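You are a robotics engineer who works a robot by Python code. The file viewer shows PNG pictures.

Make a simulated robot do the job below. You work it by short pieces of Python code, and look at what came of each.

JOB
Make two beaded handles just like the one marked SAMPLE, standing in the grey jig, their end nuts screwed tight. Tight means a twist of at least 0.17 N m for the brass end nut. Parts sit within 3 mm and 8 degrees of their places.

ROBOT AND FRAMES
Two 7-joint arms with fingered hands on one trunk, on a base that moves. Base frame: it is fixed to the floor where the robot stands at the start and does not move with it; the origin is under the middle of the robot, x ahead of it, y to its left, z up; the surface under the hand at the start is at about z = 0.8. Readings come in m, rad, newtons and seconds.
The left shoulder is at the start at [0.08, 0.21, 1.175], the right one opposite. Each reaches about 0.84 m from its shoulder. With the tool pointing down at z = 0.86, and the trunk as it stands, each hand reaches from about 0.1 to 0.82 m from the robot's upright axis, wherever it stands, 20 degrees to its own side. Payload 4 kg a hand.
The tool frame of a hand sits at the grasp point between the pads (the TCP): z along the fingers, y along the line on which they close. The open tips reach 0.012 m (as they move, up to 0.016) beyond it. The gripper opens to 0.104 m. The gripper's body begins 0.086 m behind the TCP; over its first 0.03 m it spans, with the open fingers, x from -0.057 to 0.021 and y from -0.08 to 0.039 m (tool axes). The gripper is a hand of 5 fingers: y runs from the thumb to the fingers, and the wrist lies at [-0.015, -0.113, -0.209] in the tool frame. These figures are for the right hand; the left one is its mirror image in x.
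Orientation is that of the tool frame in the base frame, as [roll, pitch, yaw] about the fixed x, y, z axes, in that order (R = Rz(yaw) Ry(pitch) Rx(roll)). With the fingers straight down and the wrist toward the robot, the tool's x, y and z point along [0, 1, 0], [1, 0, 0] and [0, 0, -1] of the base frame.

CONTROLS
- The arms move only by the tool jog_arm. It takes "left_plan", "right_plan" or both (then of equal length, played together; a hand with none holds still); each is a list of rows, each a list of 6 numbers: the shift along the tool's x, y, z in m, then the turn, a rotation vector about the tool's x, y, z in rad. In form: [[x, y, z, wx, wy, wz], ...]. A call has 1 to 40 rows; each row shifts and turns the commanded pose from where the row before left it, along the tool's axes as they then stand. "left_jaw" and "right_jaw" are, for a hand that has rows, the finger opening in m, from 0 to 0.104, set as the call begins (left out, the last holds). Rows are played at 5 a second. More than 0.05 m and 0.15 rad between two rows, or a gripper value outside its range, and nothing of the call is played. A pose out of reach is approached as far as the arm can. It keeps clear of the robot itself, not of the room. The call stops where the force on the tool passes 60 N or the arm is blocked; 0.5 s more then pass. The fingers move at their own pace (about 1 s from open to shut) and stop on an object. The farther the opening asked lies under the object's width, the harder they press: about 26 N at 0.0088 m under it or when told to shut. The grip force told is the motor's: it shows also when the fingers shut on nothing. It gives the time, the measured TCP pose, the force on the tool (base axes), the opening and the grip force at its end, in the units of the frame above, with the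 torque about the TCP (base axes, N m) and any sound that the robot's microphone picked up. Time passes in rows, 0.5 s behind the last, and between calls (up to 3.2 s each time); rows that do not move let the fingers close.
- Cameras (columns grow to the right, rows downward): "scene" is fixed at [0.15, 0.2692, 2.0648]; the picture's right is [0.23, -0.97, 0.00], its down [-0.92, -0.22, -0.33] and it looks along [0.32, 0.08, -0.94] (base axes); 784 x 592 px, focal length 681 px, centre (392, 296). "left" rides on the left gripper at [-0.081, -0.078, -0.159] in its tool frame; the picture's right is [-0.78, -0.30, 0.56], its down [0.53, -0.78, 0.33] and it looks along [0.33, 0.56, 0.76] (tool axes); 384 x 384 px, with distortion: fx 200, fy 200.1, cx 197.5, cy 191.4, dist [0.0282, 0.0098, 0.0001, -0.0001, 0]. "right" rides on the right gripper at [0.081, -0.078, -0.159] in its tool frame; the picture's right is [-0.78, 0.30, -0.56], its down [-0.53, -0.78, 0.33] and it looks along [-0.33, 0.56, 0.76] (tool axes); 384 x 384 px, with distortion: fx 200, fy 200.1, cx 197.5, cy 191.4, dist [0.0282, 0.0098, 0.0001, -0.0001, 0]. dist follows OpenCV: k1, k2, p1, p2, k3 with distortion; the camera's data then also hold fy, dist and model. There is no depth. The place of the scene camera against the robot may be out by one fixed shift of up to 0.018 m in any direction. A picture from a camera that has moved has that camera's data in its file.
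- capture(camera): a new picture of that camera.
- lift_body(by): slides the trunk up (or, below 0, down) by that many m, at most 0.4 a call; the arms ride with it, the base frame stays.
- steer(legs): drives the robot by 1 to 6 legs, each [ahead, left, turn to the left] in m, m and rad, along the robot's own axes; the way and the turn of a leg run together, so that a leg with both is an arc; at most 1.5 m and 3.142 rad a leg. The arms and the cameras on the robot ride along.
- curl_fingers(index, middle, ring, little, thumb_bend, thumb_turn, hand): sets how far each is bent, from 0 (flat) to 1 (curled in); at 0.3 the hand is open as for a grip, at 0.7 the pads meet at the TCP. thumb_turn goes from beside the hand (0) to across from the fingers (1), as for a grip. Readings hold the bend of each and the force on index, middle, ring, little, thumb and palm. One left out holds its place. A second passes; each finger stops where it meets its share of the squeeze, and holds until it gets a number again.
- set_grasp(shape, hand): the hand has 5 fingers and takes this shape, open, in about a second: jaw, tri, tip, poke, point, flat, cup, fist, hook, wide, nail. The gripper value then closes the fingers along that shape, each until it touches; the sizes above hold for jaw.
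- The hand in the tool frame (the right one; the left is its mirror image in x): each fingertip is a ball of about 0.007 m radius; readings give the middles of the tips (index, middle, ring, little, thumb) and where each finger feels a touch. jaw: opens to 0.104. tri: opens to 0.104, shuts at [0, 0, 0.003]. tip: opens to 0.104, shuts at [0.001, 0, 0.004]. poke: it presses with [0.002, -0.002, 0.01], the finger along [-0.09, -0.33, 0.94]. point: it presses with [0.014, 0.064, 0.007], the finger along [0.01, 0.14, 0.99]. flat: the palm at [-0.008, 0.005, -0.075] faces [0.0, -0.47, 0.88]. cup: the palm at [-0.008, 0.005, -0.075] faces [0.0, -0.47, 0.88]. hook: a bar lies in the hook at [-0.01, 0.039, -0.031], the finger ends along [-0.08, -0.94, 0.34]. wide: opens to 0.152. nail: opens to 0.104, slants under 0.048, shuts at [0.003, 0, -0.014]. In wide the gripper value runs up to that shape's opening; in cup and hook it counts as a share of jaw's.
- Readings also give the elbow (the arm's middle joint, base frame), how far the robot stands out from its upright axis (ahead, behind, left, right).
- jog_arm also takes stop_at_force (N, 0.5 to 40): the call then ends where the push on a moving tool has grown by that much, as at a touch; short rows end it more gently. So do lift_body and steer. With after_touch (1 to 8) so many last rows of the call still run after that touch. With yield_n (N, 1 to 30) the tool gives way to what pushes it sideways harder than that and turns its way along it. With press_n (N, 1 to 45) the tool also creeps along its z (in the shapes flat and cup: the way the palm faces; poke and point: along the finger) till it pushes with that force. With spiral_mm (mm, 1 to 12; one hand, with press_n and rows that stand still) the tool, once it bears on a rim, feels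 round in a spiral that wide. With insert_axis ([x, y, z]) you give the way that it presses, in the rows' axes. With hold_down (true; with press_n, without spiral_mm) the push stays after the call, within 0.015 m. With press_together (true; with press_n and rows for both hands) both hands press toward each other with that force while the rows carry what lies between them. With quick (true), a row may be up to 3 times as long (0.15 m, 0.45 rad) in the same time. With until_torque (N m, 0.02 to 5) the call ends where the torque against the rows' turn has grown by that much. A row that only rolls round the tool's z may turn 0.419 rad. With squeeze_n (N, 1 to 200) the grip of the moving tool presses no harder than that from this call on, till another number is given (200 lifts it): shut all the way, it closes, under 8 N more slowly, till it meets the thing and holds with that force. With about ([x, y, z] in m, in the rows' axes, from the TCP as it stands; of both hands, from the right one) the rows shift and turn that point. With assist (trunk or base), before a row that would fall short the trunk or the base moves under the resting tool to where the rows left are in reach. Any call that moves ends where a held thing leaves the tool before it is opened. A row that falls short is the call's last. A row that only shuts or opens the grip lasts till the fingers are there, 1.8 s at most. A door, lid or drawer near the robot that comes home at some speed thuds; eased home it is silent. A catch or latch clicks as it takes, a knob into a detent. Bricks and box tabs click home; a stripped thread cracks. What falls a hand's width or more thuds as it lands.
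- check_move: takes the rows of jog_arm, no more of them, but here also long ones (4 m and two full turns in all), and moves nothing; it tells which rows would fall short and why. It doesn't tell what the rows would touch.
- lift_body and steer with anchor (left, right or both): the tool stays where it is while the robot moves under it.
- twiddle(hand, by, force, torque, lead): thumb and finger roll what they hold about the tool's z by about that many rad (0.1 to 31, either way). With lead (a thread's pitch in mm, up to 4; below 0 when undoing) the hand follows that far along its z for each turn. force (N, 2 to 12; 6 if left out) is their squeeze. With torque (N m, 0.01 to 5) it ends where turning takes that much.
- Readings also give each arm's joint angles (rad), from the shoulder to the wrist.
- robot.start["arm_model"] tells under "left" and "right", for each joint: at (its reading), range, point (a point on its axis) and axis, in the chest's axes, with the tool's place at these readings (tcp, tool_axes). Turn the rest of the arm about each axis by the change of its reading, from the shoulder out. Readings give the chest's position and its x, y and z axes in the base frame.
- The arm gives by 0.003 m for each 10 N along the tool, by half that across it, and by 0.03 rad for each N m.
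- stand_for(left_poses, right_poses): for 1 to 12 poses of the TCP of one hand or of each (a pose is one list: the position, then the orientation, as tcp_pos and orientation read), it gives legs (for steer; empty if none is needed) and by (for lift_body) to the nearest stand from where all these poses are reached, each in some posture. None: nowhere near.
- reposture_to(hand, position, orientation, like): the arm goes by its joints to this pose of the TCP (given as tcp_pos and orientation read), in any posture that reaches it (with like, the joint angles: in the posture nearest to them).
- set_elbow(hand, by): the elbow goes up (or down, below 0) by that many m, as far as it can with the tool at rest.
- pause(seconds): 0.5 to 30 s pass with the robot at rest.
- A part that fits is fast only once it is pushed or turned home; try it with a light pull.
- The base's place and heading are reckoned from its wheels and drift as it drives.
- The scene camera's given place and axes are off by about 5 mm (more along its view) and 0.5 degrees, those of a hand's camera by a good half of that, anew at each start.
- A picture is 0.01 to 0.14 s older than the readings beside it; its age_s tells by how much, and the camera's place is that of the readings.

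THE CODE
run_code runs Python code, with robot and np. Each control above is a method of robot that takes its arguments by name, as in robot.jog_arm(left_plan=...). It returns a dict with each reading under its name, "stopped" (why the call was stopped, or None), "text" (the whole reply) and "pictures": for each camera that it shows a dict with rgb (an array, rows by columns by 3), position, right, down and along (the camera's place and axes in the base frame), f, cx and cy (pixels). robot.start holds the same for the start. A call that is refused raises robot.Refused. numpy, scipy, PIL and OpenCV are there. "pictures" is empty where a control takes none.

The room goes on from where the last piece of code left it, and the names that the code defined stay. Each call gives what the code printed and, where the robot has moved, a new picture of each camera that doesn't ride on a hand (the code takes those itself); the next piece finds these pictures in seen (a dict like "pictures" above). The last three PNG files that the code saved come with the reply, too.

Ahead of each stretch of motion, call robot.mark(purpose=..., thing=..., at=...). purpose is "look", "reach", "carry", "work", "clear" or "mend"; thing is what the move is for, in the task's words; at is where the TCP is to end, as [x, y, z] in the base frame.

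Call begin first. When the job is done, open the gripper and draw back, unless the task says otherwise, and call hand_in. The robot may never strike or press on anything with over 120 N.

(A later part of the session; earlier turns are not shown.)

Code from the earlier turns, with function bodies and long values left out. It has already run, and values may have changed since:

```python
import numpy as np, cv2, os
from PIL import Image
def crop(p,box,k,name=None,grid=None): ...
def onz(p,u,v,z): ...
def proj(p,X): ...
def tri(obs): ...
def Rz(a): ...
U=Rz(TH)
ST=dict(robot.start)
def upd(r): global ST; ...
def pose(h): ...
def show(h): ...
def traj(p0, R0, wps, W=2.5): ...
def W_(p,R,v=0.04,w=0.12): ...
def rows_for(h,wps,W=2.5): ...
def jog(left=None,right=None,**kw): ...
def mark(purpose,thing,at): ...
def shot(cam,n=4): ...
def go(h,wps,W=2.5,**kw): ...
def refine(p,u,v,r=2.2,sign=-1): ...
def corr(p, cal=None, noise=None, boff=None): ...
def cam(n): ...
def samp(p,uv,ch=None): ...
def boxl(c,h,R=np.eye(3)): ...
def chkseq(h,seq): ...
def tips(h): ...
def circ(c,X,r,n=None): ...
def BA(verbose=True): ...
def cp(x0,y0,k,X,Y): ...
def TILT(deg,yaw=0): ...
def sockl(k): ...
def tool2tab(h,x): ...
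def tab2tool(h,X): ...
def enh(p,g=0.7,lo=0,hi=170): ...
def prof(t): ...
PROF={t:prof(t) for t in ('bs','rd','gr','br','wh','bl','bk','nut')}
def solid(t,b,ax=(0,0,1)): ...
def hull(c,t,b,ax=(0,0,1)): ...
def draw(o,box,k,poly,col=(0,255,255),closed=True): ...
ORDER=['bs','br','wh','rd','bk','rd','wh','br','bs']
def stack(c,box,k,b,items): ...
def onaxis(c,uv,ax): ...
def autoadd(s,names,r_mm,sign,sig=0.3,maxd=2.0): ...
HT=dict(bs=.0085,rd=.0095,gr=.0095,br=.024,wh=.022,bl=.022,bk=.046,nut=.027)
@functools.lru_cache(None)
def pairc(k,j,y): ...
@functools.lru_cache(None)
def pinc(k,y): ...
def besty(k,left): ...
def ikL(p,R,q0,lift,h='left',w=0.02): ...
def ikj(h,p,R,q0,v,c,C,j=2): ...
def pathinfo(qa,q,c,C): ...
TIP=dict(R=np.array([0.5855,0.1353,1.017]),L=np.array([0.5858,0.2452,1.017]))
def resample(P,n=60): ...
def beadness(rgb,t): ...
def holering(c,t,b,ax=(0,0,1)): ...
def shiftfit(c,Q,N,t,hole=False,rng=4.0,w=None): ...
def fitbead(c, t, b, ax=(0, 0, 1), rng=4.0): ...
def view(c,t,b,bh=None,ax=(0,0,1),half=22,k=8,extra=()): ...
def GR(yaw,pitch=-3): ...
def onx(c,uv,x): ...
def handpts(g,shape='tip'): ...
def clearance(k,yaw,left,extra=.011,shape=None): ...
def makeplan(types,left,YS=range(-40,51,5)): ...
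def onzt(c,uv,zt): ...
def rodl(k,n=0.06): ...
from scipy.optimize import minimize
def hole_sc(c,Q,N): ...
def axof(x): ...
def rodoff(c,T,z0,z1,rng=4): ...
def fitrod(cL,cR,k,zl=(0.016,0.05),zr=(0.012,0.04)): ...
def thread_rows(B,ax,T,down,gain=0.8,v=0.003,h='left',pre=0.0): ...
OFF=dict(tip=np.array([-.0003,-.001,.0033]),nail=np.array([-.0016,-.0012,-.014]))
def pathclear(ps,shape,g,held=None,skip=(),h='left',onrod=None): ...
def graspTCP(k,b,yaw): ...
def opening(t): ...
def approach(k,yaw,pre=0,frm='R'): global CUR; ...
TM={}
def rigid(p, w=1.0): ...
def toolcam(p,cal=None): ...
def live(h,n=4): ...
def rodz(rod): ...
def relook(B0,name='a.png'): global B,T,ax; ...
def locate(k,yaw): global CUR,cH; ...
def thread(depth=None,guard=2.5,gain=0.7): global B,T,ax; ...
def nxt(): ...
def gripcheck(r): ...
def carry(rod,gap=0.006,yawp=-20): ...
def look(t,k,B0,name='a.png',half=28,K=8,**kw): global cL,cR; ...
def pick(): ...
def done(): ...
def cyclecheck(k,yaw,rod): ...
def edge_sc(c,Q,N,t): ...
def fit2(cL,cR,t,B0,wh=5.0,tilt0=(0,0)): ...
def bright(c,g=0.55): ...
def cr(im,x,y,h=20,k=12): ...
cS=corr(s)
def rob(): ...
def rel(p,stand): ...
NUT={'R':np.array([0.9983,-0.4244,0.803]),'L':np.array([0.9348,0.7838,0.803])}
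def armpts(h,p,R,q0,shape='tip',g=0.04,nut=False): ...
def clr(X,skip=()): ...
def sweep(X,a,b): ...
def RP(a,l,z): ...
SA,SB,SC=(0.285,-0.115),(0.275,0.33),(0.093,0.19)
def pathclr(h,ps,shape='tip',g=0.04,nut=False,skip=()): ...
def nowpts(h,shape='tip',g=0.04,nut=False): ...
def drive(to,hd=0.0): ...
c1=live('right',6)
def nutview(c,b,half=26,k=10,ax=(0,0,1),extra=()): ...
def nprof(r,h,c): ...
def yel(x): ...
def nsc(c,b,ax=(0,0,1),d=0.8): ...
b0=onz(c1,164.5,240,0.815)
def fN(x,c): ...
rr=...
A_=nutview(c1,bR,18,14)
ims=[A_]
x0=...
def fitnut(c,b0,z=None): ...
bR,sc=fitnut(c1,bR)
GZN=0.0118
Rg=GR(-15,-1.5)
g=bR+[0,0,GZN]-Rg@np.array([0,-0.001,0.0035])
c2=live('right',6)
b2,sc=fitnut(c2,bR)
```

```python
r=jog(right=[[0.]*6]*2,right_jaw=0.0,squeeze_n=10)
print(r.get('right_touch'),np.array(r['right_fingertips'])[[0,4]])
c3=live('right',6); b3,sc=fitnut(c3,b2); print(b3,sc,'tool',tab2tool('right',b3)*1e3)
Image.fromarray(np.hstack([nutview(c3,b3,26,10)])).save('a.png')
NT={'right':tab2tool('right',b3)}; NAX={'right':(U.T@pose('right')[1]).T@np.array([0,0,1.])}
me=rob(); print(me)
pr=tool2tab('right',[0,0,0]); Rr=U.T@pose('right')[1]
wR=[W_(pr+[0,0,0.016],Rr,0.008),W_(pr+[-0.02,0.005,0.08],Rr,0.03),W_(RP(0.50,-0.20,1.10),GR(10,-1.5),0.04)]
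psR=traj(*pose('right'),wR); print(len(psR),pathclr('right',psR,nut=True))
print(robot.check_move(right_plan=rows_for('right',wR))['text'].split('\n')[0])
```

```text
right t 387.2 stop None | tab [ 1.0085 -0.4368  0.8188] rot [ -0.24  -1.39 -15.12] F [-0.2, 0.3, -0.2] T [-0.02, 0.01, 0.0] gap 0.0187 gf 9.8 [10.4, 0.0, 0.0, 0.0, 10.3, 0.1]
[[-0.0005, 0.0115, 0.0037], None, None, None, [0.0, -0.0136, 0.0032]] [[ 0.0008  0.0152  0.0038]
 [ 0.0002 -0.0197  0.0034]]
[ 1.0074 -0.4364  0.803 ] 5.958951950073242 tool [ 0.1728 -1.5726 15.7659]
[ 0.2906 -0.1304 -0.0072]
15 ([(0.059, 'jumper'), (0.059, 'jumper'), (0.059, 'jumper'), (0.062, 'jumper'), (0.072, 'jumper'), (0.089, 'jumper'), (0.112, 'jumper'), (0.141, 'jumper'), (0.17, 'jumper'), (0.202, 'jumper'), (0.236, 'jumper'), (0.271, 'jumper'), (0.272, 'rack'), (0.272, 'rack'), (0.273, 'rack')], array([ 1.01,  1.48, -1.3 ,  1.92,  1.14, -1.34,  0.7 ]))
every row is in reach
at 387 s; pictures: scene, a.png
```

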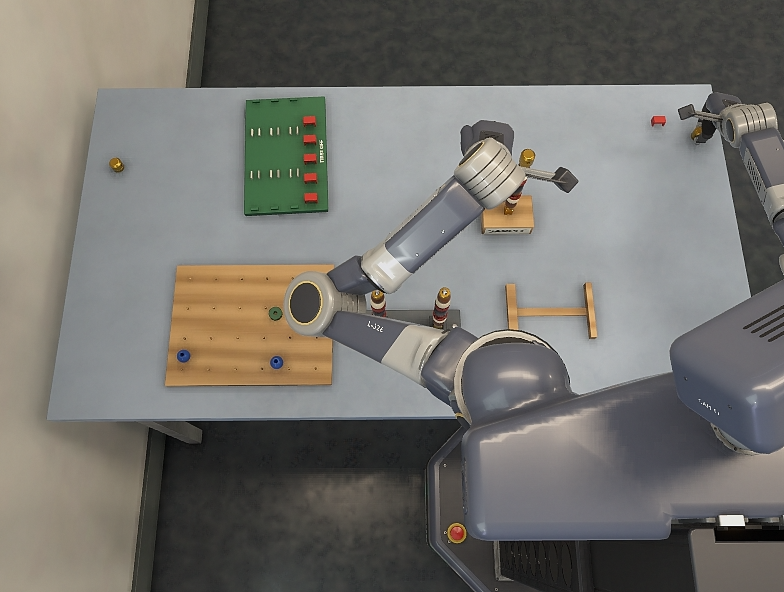

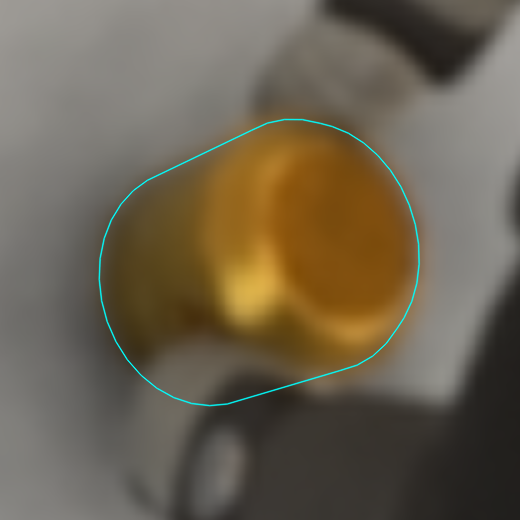

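```python
def vcam(h,p,R):
    o,A=TM[h]; A=R@A; q=dict(c3); q.update(position=np.array(p)+R@o,right=A[:,0],down=A[:,1],along=A[:,2]); return q
tL=TIP['L']+[0,0,0.012]
for (u,v,z,yaw) in [(0.55,-0.01,1.09,10),(0.55,-0.01,1.09,25),(0.55,0.02,1.09,30),(0.58,0.02,1.06,35),(0.60,0.02,1.06,45),(0.62,0.03,1.06,50),(0.60,0.04,1.06,40),(0.60,0.04,1.03,40),(0.62,0.04,1.0,50),(0.586,0.05,1.06,30)]:
    c=vcam('right',(u,v,z),GR(yaw,-1.5)); d=tL-c['position']
    print((u,v,z,yaw),np.round(proj(c,tL)[0]),'az',round(np.degrees(np.arctan2(d[1],d[0]))),'el',round(np.degrees(np.arctan2(d[2],np.hypot(*d[:2])))),'d',round(np.linalg.norm(d),3),'Rtip',np.round(proj(c,TIP['R'])[0]))
for yaw in (-20,0,10):
    c=vcam('left',tL+[0,0,0.012],GR(yaw,-1.5)); d=tL-c['position']; print(yaw,round(np.degrees(np.arctan2(d[1],d[0]))),round(np.degrees(np.arctan2(d[2],np.hypot(*d[:2])))),c['position'])
```

```text
(0.55, -0.01, 1.09, 10) [-19.  47.] az 55 el -43 d 0.318 Rtip [ 83. 140.]
(0.55, -0.01, 1.09, 25) [59. 50.] az 56 el -40 d 0.341 Rtip [114. 134.]
(0.55, 0.02, 1.09, 30) [93. 75.] az 53 el -41 d 0.329 Rtip [136. 153.]
(0.58, 0.02, 1.06, 35) [89. 55.] az 60 el -38 d 0.305 Rtip [131. 145.]
(0.6, 0.02, 1.06, 45) [106.  58.] az 66 el -37 d 0.312 Rtip [131. 145.]
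(0.62, 0.03, 1.06, 50) [107.  63.] az 70 el -38 d 0.306 Rtip [123. 151.]
(0.6, 0.04, 1.06, 40) [95. 70.] az 63 el -40 d 0.291 Rtip [129. 162.]
(0.6, 0.04, 1.03, 40) [100.  45.] az 63 el -35 d 0.272 Rtip [138. 148.]
(0.62, 0.04, 1.0, 50) [123.  18.] az 69 el -29 d 0.265 Rtip [145. 127.]
(0.586, 0.05, 1.06, 30) [80. 77.] az 56 el -43 d 0.276 Rtip [132. 171.]
-20 25 -56 [0.4816 0.1971 1.1984]
0 45 -56 [0.5044 0.164  1.1984]
10 55 -56 [0.5198 0.151  1.1984]
at 387 s; pictures: none, as the robot has not moved
```

```python
wR=[W_(pr+[0,0,0.016],Rr,0.008),W_(pr+[-0.02,0.005,0.08],Rr,0.03),W_(RP(0.505,-0.17,1.105),GR(42,-1.5),0.04,0.11)]
mark('carry','right end nut',RP(0.505,-0.17,1.105))
r=go('right',wR); print(r.get('right_touch'),ST['right_joint angles'],U.T@ST['right_elbow'],U.T@ST['left_elbow'],ST['stands out'],ST['chest position'])
c4=live('right',6); b=tool2tab('right',NT['right']); Image.fromarray(nutview(c4,b,26,10)).save('a.png')
me=rob(); XL,XR=nowpts('left'),nowpts('right',nut=True)
print(sweep(XL,me[:2],SB),sweep(XR,me[:2],SB),sweep(XR,SB,SC))
```

```text
right t 391.0 stop None | tab [ 0.7929 -0.2985  1.1046] rot [ 0.27 -1.69 41.94] F [-0.5, 0.0, -0.4] T [-0.01, 0.0, -0.01] gap 0.0184 gf 9.8 [9.4, 0.1, 0.1, 0.1, 9.5, 0.1]
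[[0.0002, 0.0104, 0.0038], None, None, None, [-0.0006, -0.0138, 0.0032]] [0.805, 1.126, -0.897, 1.765, 1.204, -1.585, -0.073] [ 0.5415 -0.5387  1.1116] [0.5288 0.3084 1.1337] [0.561, 0.27, 0.513, 0.488] [0.3159, -0.0557, 1.2552]
(0.061, 'sample') (0.032, 'sample') (0.099, 'stackR')
at 391 s; pictures: scene, a.png
```

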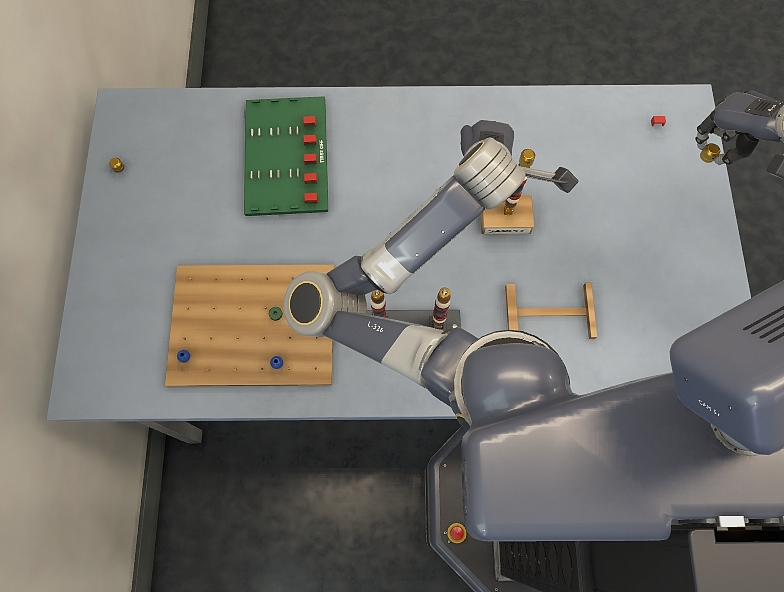

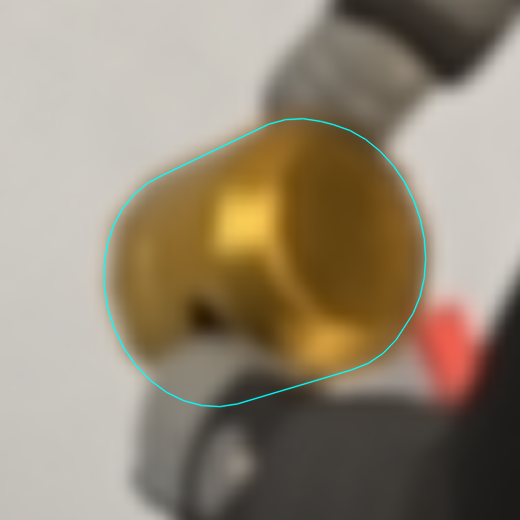

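```python
SB=(0.285,0.29); NUT['L']=np.array([0.938,0.786,0.803])
mark('reach','left end nut',RP(0.47,0.18,1.10)+np.r_[np.array(SB)-me[:2],0])
r=drive(SB); me=rob(); print(r.get('right_touch'),ST['stands out'])
c5=live('left',6); Image.fromarray(cv2.resize(c5['rgb'].astype(np.uint8),None,fx=2,fy=2)).save('b.png'); print(proj(c5,NUT['L']+[0,0,.011]))
```

```text
robot [ 0.2857  0.3004 -0.0112] stop None []
left t 394.2 stop None | tab [0.7577 0.4801 1.1012] rot [ -0.03  -2.16 -10.83] F [-0.1, 0.1, -0.5] T [-0.01, -0.02, -0.02] gap 0.0434 gf 0.1 [0.0, 0.0, 0.0, 0.0, 0.1, 0.0]
right t 394.2 stop None | tab [0.7862 0.1253 1.1044] rot [ 0.32 -1.67 41.66] F [0.1, 0.1, -1.0] T [0.0, 0.0, 0.04] gap 0.0184 gf 10.0 [9.5, 0.0, 0.0, 0.0, 9.5, 0.1]
[[0.0, 0.0108, 0.0044], None, None, None, [0.0, -0.0139, 0.003]] [0.561, 0.27, 0.513, 0.488]
[[153.1298 269.8939]]
at 394 s; pictures: scene, b.png
```

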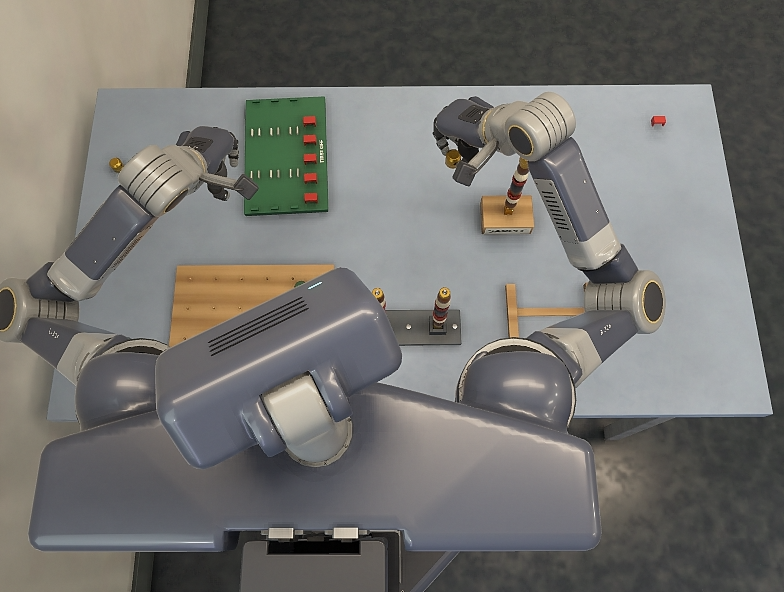

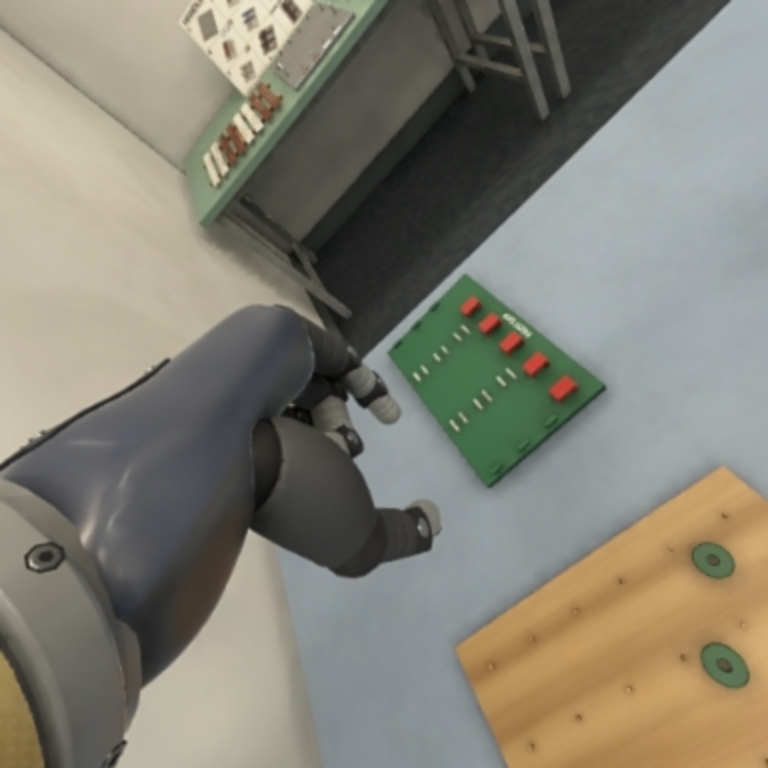

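```python
s2=corr(shot('scene',6))
pS=[(246.5,99.5),(325.5,97),(328,210.5),(244,214)]; pH=[(388/2,353/2),(466/2,274/2),(606/2,387/2),(489/2,485/2)]
for a,b in zip(pS,pH): A_=onz(cS,*a,0.811); B_=onz(c5,b[0]-.25,b[1]-.25,0.811); print(A_,B_-A_)
for a,b in zip([(177,265),(334,264.5)],[(456.5/2,651/2),(724/2,465.5/2)]): A_=onz(cS,*a,0.8095); B_=onz(c5,b[0]-.25,b[1]-.25,0.8095); print(A_,B_-A_)
print('wall/floor',onz(cS,205,30,0),onz(cS,152,580,0))
hov=NUT['L']+[0,0,0.075]
wL=[W_((0.885,0.60,1.0),GR(10,-1.5),0.04),W_(hov+[-0.005,-0.02,0.03],GR(25,-1.5),0.04),W_(hov,GR(25,-1.5),0.02)]
psL=traj(*pose('left'),wL); print(len(psL),pathclr('left',psL))
print(chkseq('left',[((0.885,0.60,1.0),GR(10,-1.5)),(hov,GR(25,-1.5)),(hov+[0.01,0.005,-.06],GR(25,-1.5))]))
```

```text
[1.0962 0.528  0.811 ] [0.0055 0.0023 0.    ]
[1.1008 0.3586 0.811 ] [0.007  0.0032 0.    ]
[0.8315 0.3478 0.811 ] [0.0076 0.0042 0.    ]
[0.8254 0.517  0.811 ] [0.0092 0.0005 0.    ]
[0.7168 0.6425 0.8095] [0.0054 0.0036 0.    ]
[0.7148 0.3338 0.8095] [0.0078 0.0041 0.    ]
wall/floor [1.9676 0.8959 0.    ] [0.093  0.8966 0.    ]
15 ([(0.065, 'wall'), (0.065, 'wall'), (0.066, 'wall'), (0.07, 'wall'), (0.076, 'wall'), (0.085, 'wall'), (0.095, 'wall'), (0.107, 'wall'), (0.123, 'wall'), (0.127, 'board'), (0.114, 'wall'), (0.091, 'wall'), (0.076, 'wall'), (0.07, 'wall'), (0.068, 'wall')], array([ 0.53,  0.87, -0.07,  0.76,  0.07, -0.96, -0.04]))
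every row is in reach
at 394 s; pictures: scene
```

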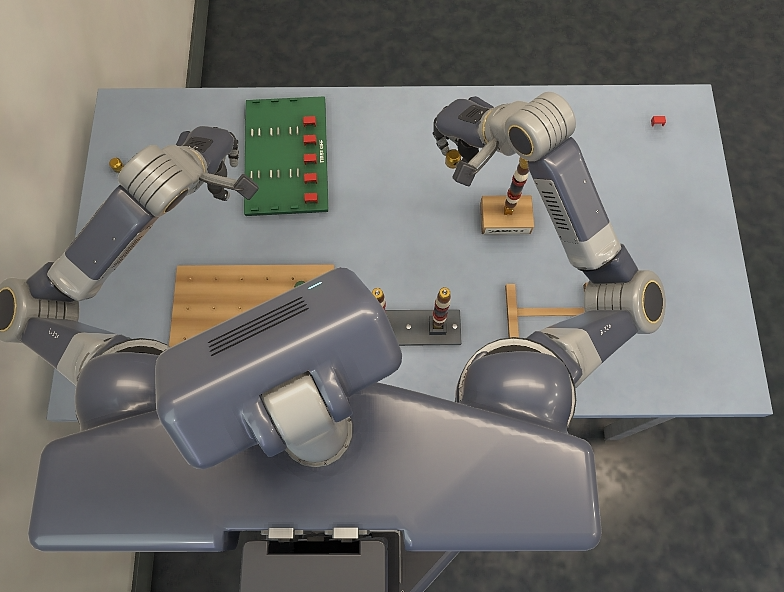

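```python
bL=NUT['L']+[0.006,0.003,0]; Rg=GR(25,-1.5); hov=bL+[0,0,0.06]
wL=[W_((0.89,0.60,1.0),GR(10,-1.5),0.04),W_(hov+[-0.005,-0.02,0.04],Rg,0.04),W_(hov,Rg,0.02)]
mark('reach','left end nut',bL+[0,0,0.015])
r=go('left',wL); print(ST['left_joint angles'],U.T@ST['left_elbow'],ST['stands out'],ST['chest position'])
c6=live('left',6); bL2,sc=fitnut(c6,bL); print(bL2,sc,bL2-bL)
Image.fromarray(nutview(c6,bL2,30,10)).save('a.png')
```

```text
left t 397.5 stop None | tab [0.9428 0.788  0.8629] rot [ 0.5  -1.46 25.21] F [0.0, 0.0, 0.1] T [-0.01, 0.0, -0.01] gap 0.0434 gf 0.0 [0.0, 0.0, 0.0, 0.1, 0.0, 0.0]
[0.829, 1.051, -1.11, 0.7, 0.682, -0.791, 0.347] [0.531  0.7057 1.099 ] [0.703, 0.27, 0.562, 0.488] [0.2102, 0.3607, 1.2543]
[0.949  0.7888 0.803 ] 7.446384429931641 [ 0.005  -0.0002  0.    ]
at 398 s; pictures: scene, a.png
```

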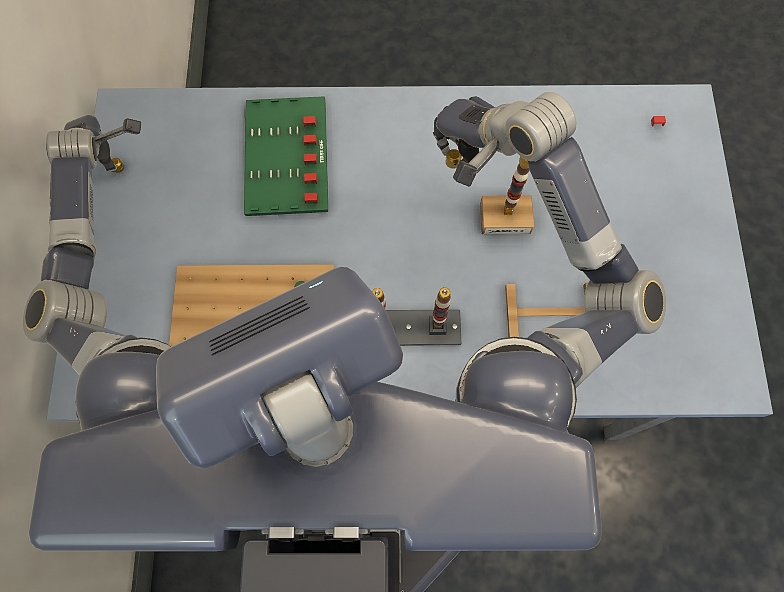

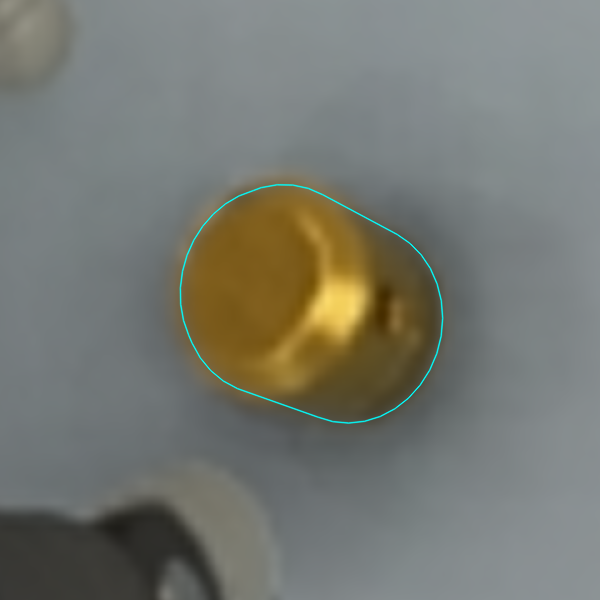

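```python
PROF['nut']=nprof(0.012,0.023,0.003); HT['nut']=0.023
bL2,sc=fitnut(c6,bL2); print(bL2,sc)
g=bL2+[0,0,GZN]-Rg@np.array([-0.0002,-0.001,0.0035]); mark('reach','left end nut',g)
r=go('left',[W_(g+[0,0,0.022],Rg,0.014),W_(g,Rg,0.009)],W=2)
c7=live('left',6); b7,sc=fitnut(c7,bL2); print(b7,sc,'tool',tab2tool('left',b7+[0,0,GZN])*1e3,np.array(ST['left_fingertips'])[[0,4]])
Image.fromarray(nutview(c7,b7,26,10)).save('a.png')
```

```text
[0.9489 0.7887 0.803 ] 7.192133903503418
left t 399.5 stop None | tab [0.9502 0.7911 0.8181] rot [ 0.36 -1.61 24.98] F [-0.2, -0.6, 0.1] T [0.0, -0.01, 0.0] gap 0.0434 gf 0.0 [0.0, 0.1, 0.0, 0.0, 0.0, 0.0]
[0.9496 0.7887 0.803 ] 5.701656818389893 tool [-1.9031 -1.6991  3.2528] [[-0.0003  0.0276  0.0042]
 [-0.0001 -0.0296  0.0038]]
at 400 s; pictures: scene, a.png
```

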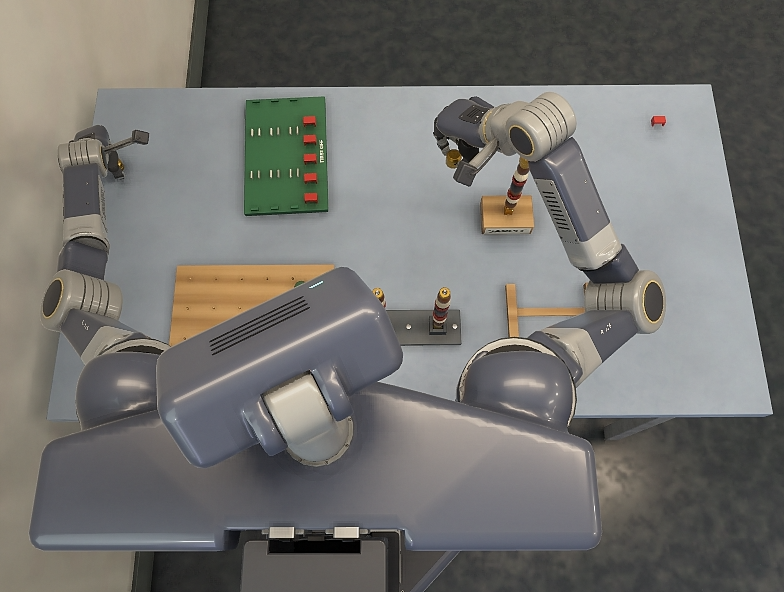

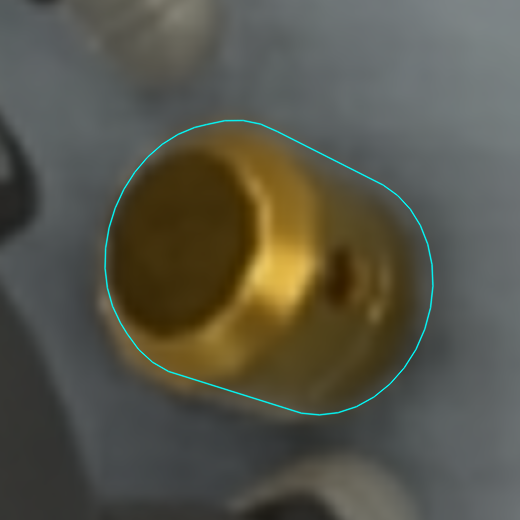

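```python
r=jog(left=[[-0.0004,0,0,0,0,0.],[0.]*6],left_jaw=0.0,squeeze_n=10)
print(r.get('left_touch'),np.array(r['left_fingertips'])[[0,4]])
c8=live('left',8); b8,sc=fitnut(c8,b7); print(b8,sc,'tool',tab2tool('left',b8)*1e3)
Image.fromarray(np.hstack([nutview(c8,b8,22,16),crop(c8,tuple(np.r_[np.round(proj(c8,b8+[0,0,.0115])[0])-22,np.round(proj(c8,b8+[0,0,.0115])[0])+22].astype(int)),16)])).save('a.png')
NT['left']=tab2tool('left',b8); NAX['left']=(U.T@pose('left')[1]).T@np.array([0,0,1.]); POSE8=pose('left'); print(NAX)
```

```text
left t 401.2 stop None | tab [0.9503 0.7891 0.8178] rot [ 0.36 -1.61 24.98] F [-0.2, 0.7, 0.6] T [0.01, -0.01, 0.02] gap 0.0222 gf 9.6 [8.5, 0.0, 0.1, 0.0, 8.6, 0.1]
[[-0.0003, 0.0128, 0.003], None, None, None, [0.0014, -0.013, 0.0028]] [[ 0.      0.0159  0.0041]
 [-0.0002 -0.018   0.0027]]
[0.9501 0.7881 0.803 ] 5.33192253112793 tool [-0.7767 -1.0864 14.775 ]
{'right': array([-0.001 ,  0.0246, -0.9997]), 'left': array([-0.    ,  0.0286, -0.9996])}
at 401 s; pictures: scene, a.png
```

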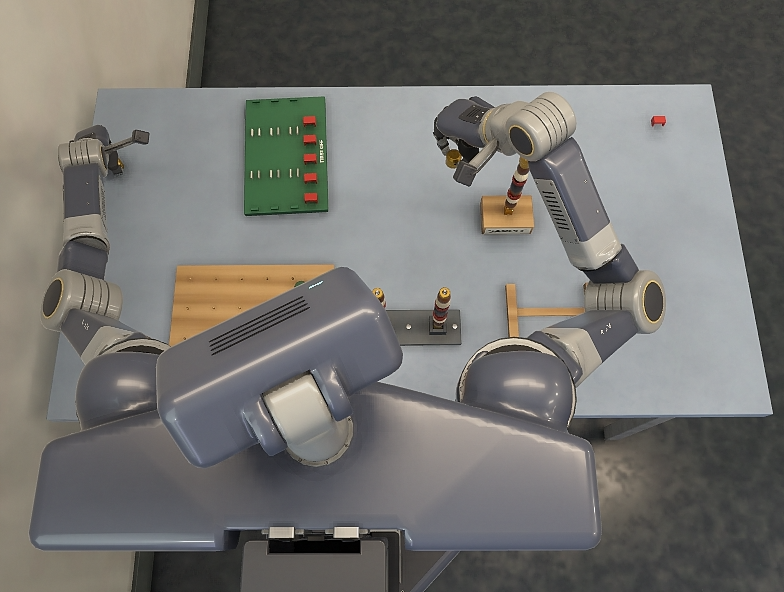

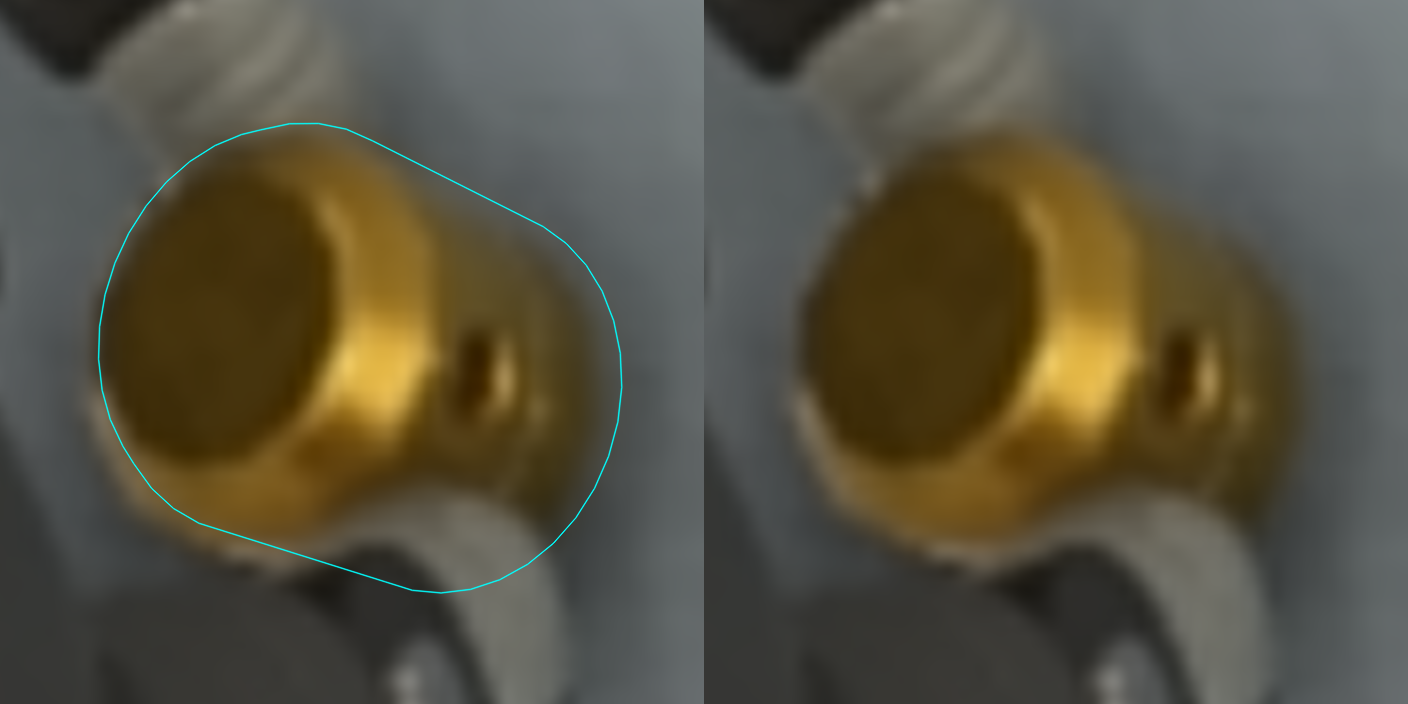

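```python
me=rob()
for st in [(0.093,0.19),(0.06,0.19),(0.13,0.19)]:
    pL=rel(TIP['L']+[0,0,0.015],st); pR=rel(TIP['R']+[0,0,0.015],st)
    pre=[((0.90,0.60,1.0),GR(10,-1.5)),(pL+[0,0,.07],GR(-20,-1.5))]
    print(st,'L',chkseq('left',pre+[(pL,GR(y,-1.5)) for y in (-20,-35,-50,-65,-80,-95,-110)])[:140])
    print(st,'L+',chkseq('left',pre+[(pL,GR(y,-1.5)) for y in (-20,-5,10,25,40)])[:140])
    print(st,'R',chkseq('right',[(pR+[0,0,.07],GR(42,-1.5))]+[(pR,GR(y,-1.5)) for y in (42,25,10,-5,-20,-35)])[:140])
SC=(0.093,0.19)
pl=tool2tab('left',[0,0,0]); Rl=U.T@pose('left')[1]; TRL=rel(TIP['L']+[0,0,0.075],SC)
wL=[W_(pl+[0,0,0.016],Rl,0.008),W_(pl+[-0.005,-0.02,0.08],Rl,0.03),W_((0.895,0.59,1.0),GR(5,-1.5),0.04),W_(TRL,GR(-22,-1.5),0.04)]
psL=traj(*pose('left'),wL); print(TRL,len(psL),pathclr('left',psL,nut=True))
```

```text
(0.093, 0.19) L every row is in reach
(0.093, 0.19) L+ every row is in reach
(0.093, 0.19) R every row is in reach
(0.06, 0.19) L every row is in reach
(0.06, 0.19) L+ every row is in reach
(0.06, 0.19) R every row is in reach
(0.13, 0.19) L every row is in reach
(0.13, 0.19) L+ every row is in reach
(0.13, 0.19) R every row is in reach
[0.7794 0.3557 1.092 ] 19 ([(0.065, 'wall'), (0.065, 'wall'), (0.067, 'wall'), (0.072, 'wall'), (0.083, 'wall'), (0.104, 'wall'), (0.117, 'board'), (0.108, 'board'), (0.111, 'board'), (0.107, 'wall'), (0.099, 'wall'), (0.095, 'wall'), (0.094, 'wall'), (0.097, 'wall'), (0.104, 'wall'), (0.114, 'wall'), (0.128, 'wall'), (0.138, 'wall'), (0.142, 'wall')], array([ 0.63,  1.51, -1.35,  1.88,  1.07, -1.35,  0.86]))
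at 401 s; pictures: scene
```

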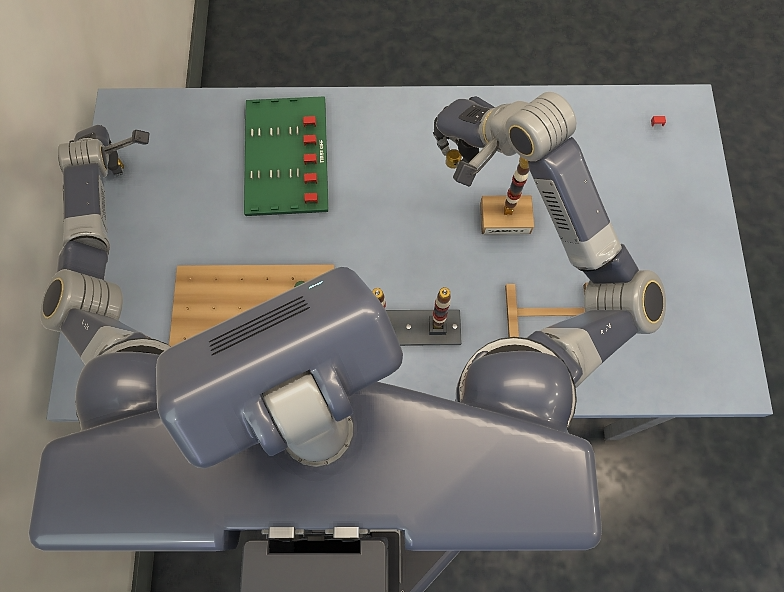

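```python
wL[-1]=W_(TRL,GR(-25,-1.5),0.04)
mark('carry','left end nut',TRL)
r=go('left',wL); print(r.get('left_touch'),r.get('right_touch'),ST['left_joint angles'],U.T@ST['left_elbow'],ST['stands out'],ST['chest position'])
me=rob(); XL,XR=nowpts('left',nut=True),nowpts('right',nut=True)
print(sweep(XL,me[:2],SC),sweep(XR,me[:2],SC))
c9=live('left',8); c10=live('right',8)
def plain(c,p,half=22,k=16):
    q=np.round(proj(c,p)[0]).astype(int); return crop(c,tuple(np.r_[q-half,q+half]),k)
b=tool2tab('left',NT['left']); Image.fromarray(np.hstack([nutview(c9,b,22,16),nutview(c10,tool2tab('right',NT['right']),22,16)])).save('a.png')
Image.fromarray(cv2.resize(c10['rgb'].astype(np.uint8),None,fx=2,fy=2)).save('b.png')
```

```text
left t 406.1 stop None | tab [0.7791 0.3565 1.0927] rot [ -0.7   -1.54 -25.09] F [-0.5, -0.5, -1.2] T [0.01, -0.03, 0.02] gap 0.0218 gf 10.6 [8.7, 0.0, 0.0, 0.0, 8.4, 0.1]
[[-0.0001, 0.0117, 0.0042], None, None, None, [0.0007, -0.0131, 0.0031]] [[0.0, 0.0119, 0.0043], None, None, None, [-0.0001, -0.0117, 0.0026]] [0.553, 1.23, -1.107, 1.881, 0.908, -1.571, 0.641] [0.5978 0.667  1.146 ] [0.561, 0.27, 0.446, 0.489] [0.2103, 0.3597, 1.254]
(0.055, 'stackL') (0.108, 'sample')
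at 406 s; pictures: scene, a.png, b.png
```

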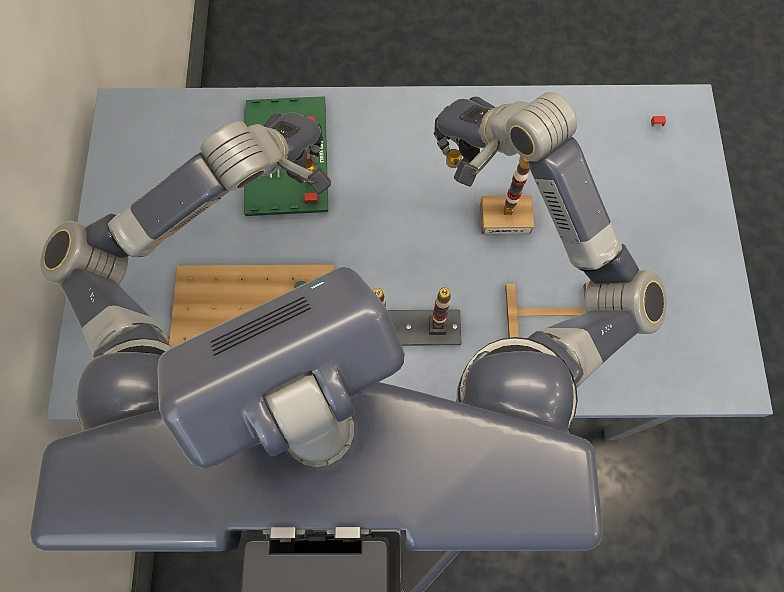

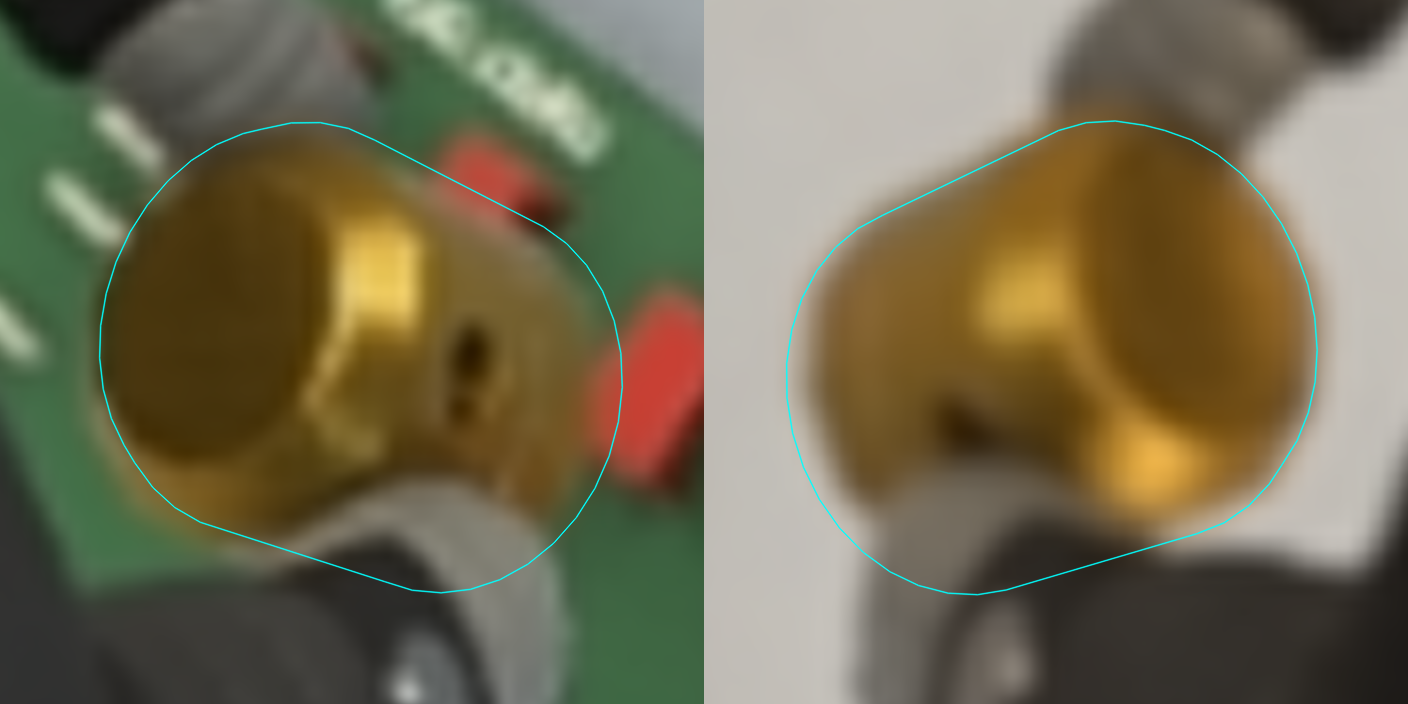

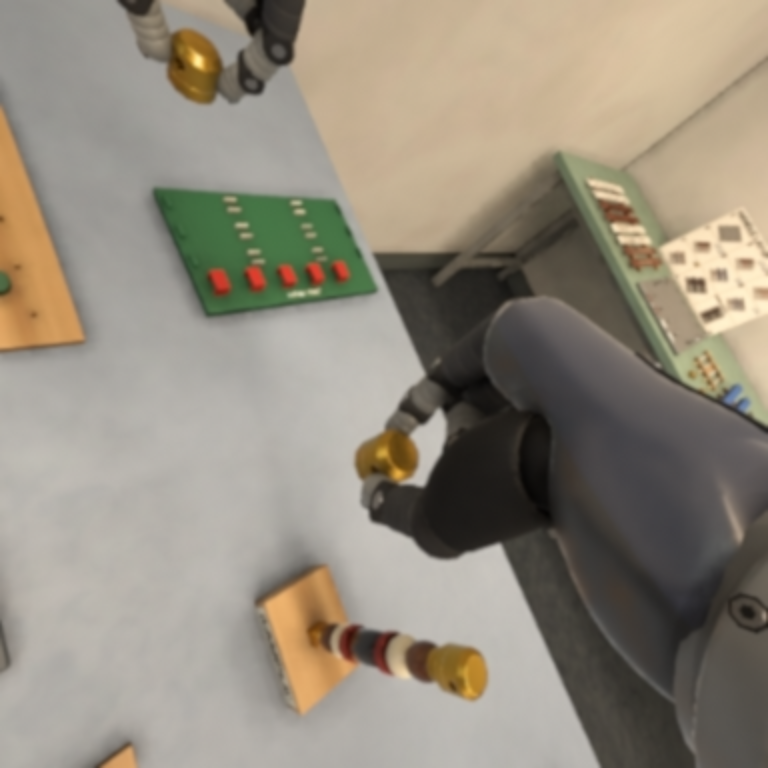

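```python
mark('carry','end nuts to the rods',TIP['L']+[0,0,0.075])
r=drive((0.103,0.195)); me=rob(); print(r.get('left_touch'),r.get('right_touch'))
cL,cR=live('left',8),live('right',8)
Image.fromarray(np.hstack([cv2.resize(c['rgb'].astype(np.uint8),None,fx=2,fy=2,interpolation=cv2.INTER_CUBIC) for c in(cL,cR)])).save('b.png')
for c in (cL,cR): print(proj(c,np.array([TIP['L'],TIP['R']])))
```

```text
robot [0.1009 0.1919 0.0008] stop None []
left t 408.4 stop None | tab [0.5918 0.2529 1.093 ] rot [ -0.44  -1.48 -24.52] F [-0.6, 0.0, -1.0] T [-0.02, -0.01, 0.01] gap 0.0218 gf 10.2 [8.7, 0.0, 0.0, 0.0, 8.5, 0.0]
right t 408.4 stop None | tab [0.6021 0.0184 1.1037] rot [ 0.42 -1.76 42.06] F [0.6, 0.1, -0.6] T [-0.01, 0.02, -0.02] gap 0.0173 gf 9.9 [9.6, 0.1, 0.0, 0.0, 9.6, 0.0]
[[0.0009, 0.012, 0.004], None, None, None, [0.0018, -0.0134, 0.003]] [[0.0011, 0.0115, 0.0035], None, None, None, [-0.0001, -0.0127, 0.0029]]
[[240.4822 240.3266]
 [297.9419 167.0965]]
[[ 85.8387  88.5667]
 [113.7573 161.9041]]
at 408 s; pictures: scene, b.png
```

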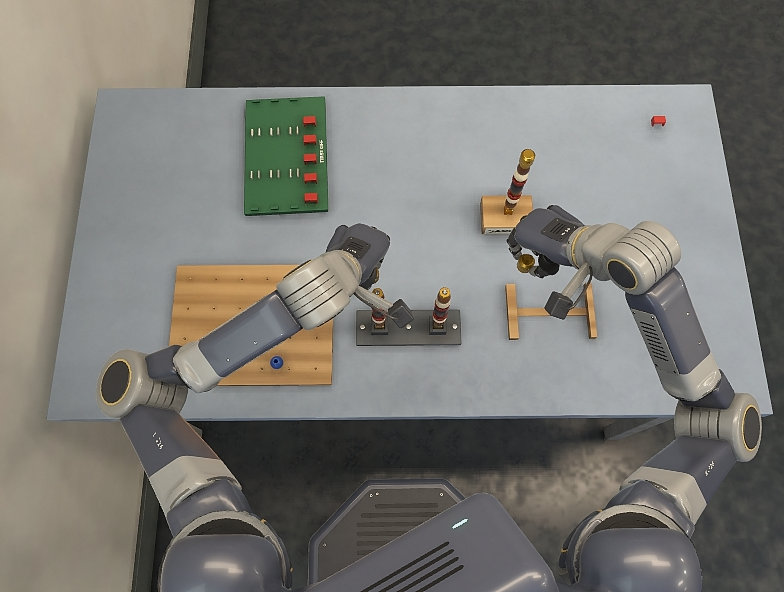

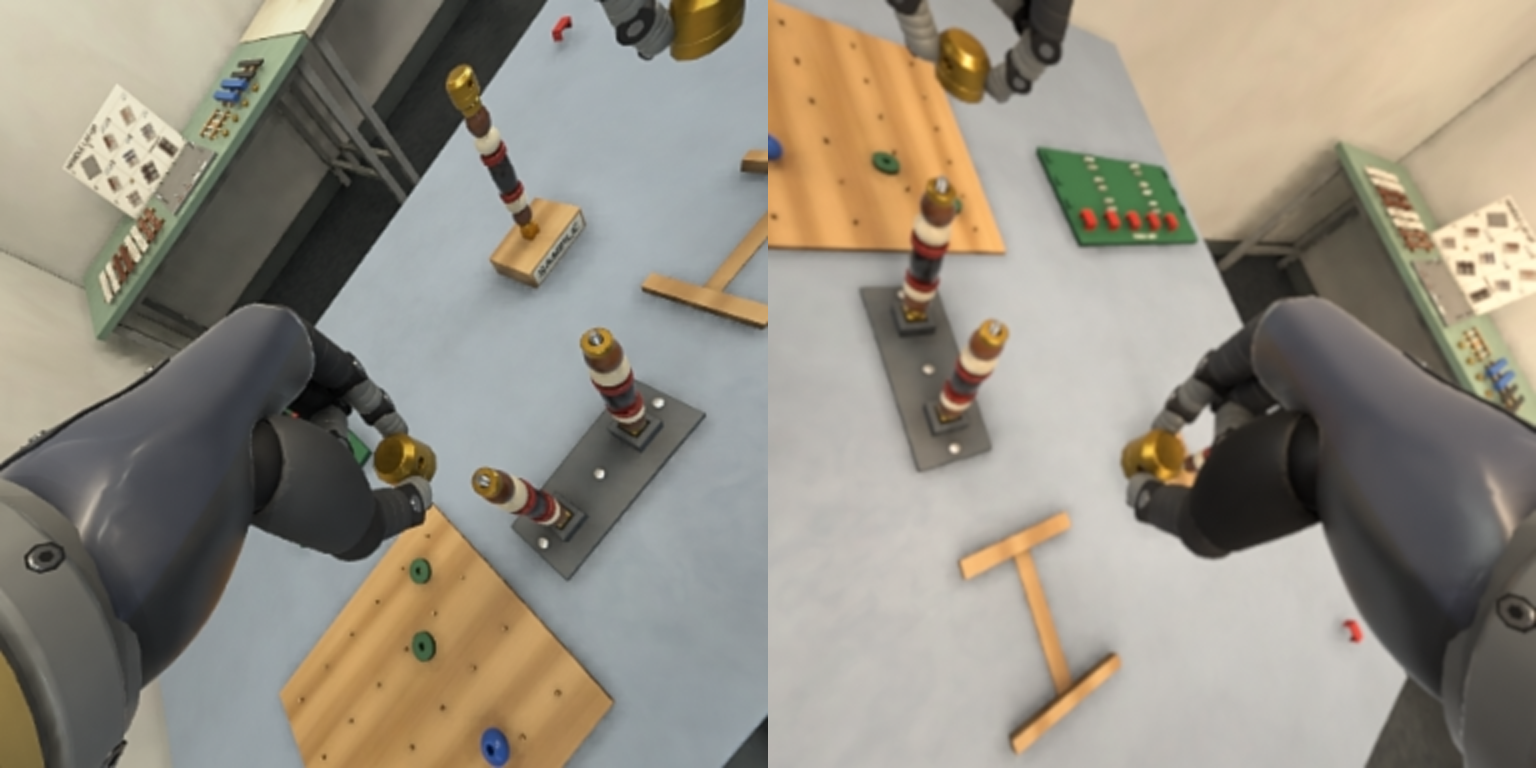

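```python
PROF['rod']=np.array([[0,0.003],[0.0095,0.003],[0.0102,0.0023]]); HT['rod']=0.0102
ZB=0.834+sum(HT[t] for t in ORDER); print(ZB)
def tipview(c,T_,half=14,k=20,raw=False):
    q=np.round(proj(c,T_-[0,0,0.012])[0]).astype(int); box=tuple(np.r_[q-half,q+half]); o=crop(c,box,k)
    if not raw:
        draw(o,box,k,hull(c,'rod',T_-[0,0,0.0102]),(0,255,0)); draw(o,box,k,hull(c,'bs',T_-[0,0,0.0102+0.0085])); draw(o,box,k,hull(c,'br',T_-[0,0,0.0102+0.0085+0.024]),(255,0,255))
    return o
obs={'L':[(cL,241.5,240),(cR,86,90.5)],'R':[(cL,298,168.5),(cR,113.5,162.5)]}
for k in 'LR':
    print(k,[onz(c,x,y,1.017) for c,x,y in obs[k]],tri(obs[k]))
T0={k:np.r_[np.mean([onz(c,x,y,1.017) for c,x,y in obs[k]],0)] for k in 'LR'}
Image.fromarray(np.vstack([np.hstack([tipview(c,T0[k],14,14,raw) for k in 'LR' for c in (cL,cR)]) for raw in (False,True)])).save('a.png')
```

```text
1.0066
L [array([0.5859, 0.2442, 1.017 ]), array([0.5859, 0.2422, 1.017 ])] (array([0.587 , 0.2445, 1.0145]), [3.079098717896062e-05, 3.079098717911212e-05])
R [array([0.5852, 0.1369, 1.017 ]), array([0.5857, 0.1346, 1.017 ])] (array([0.5867, 0.1359, 1.0141]), [0.00020394661457215121, 0.00020394661457225682])
at 408 s; pictures: a.png
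```

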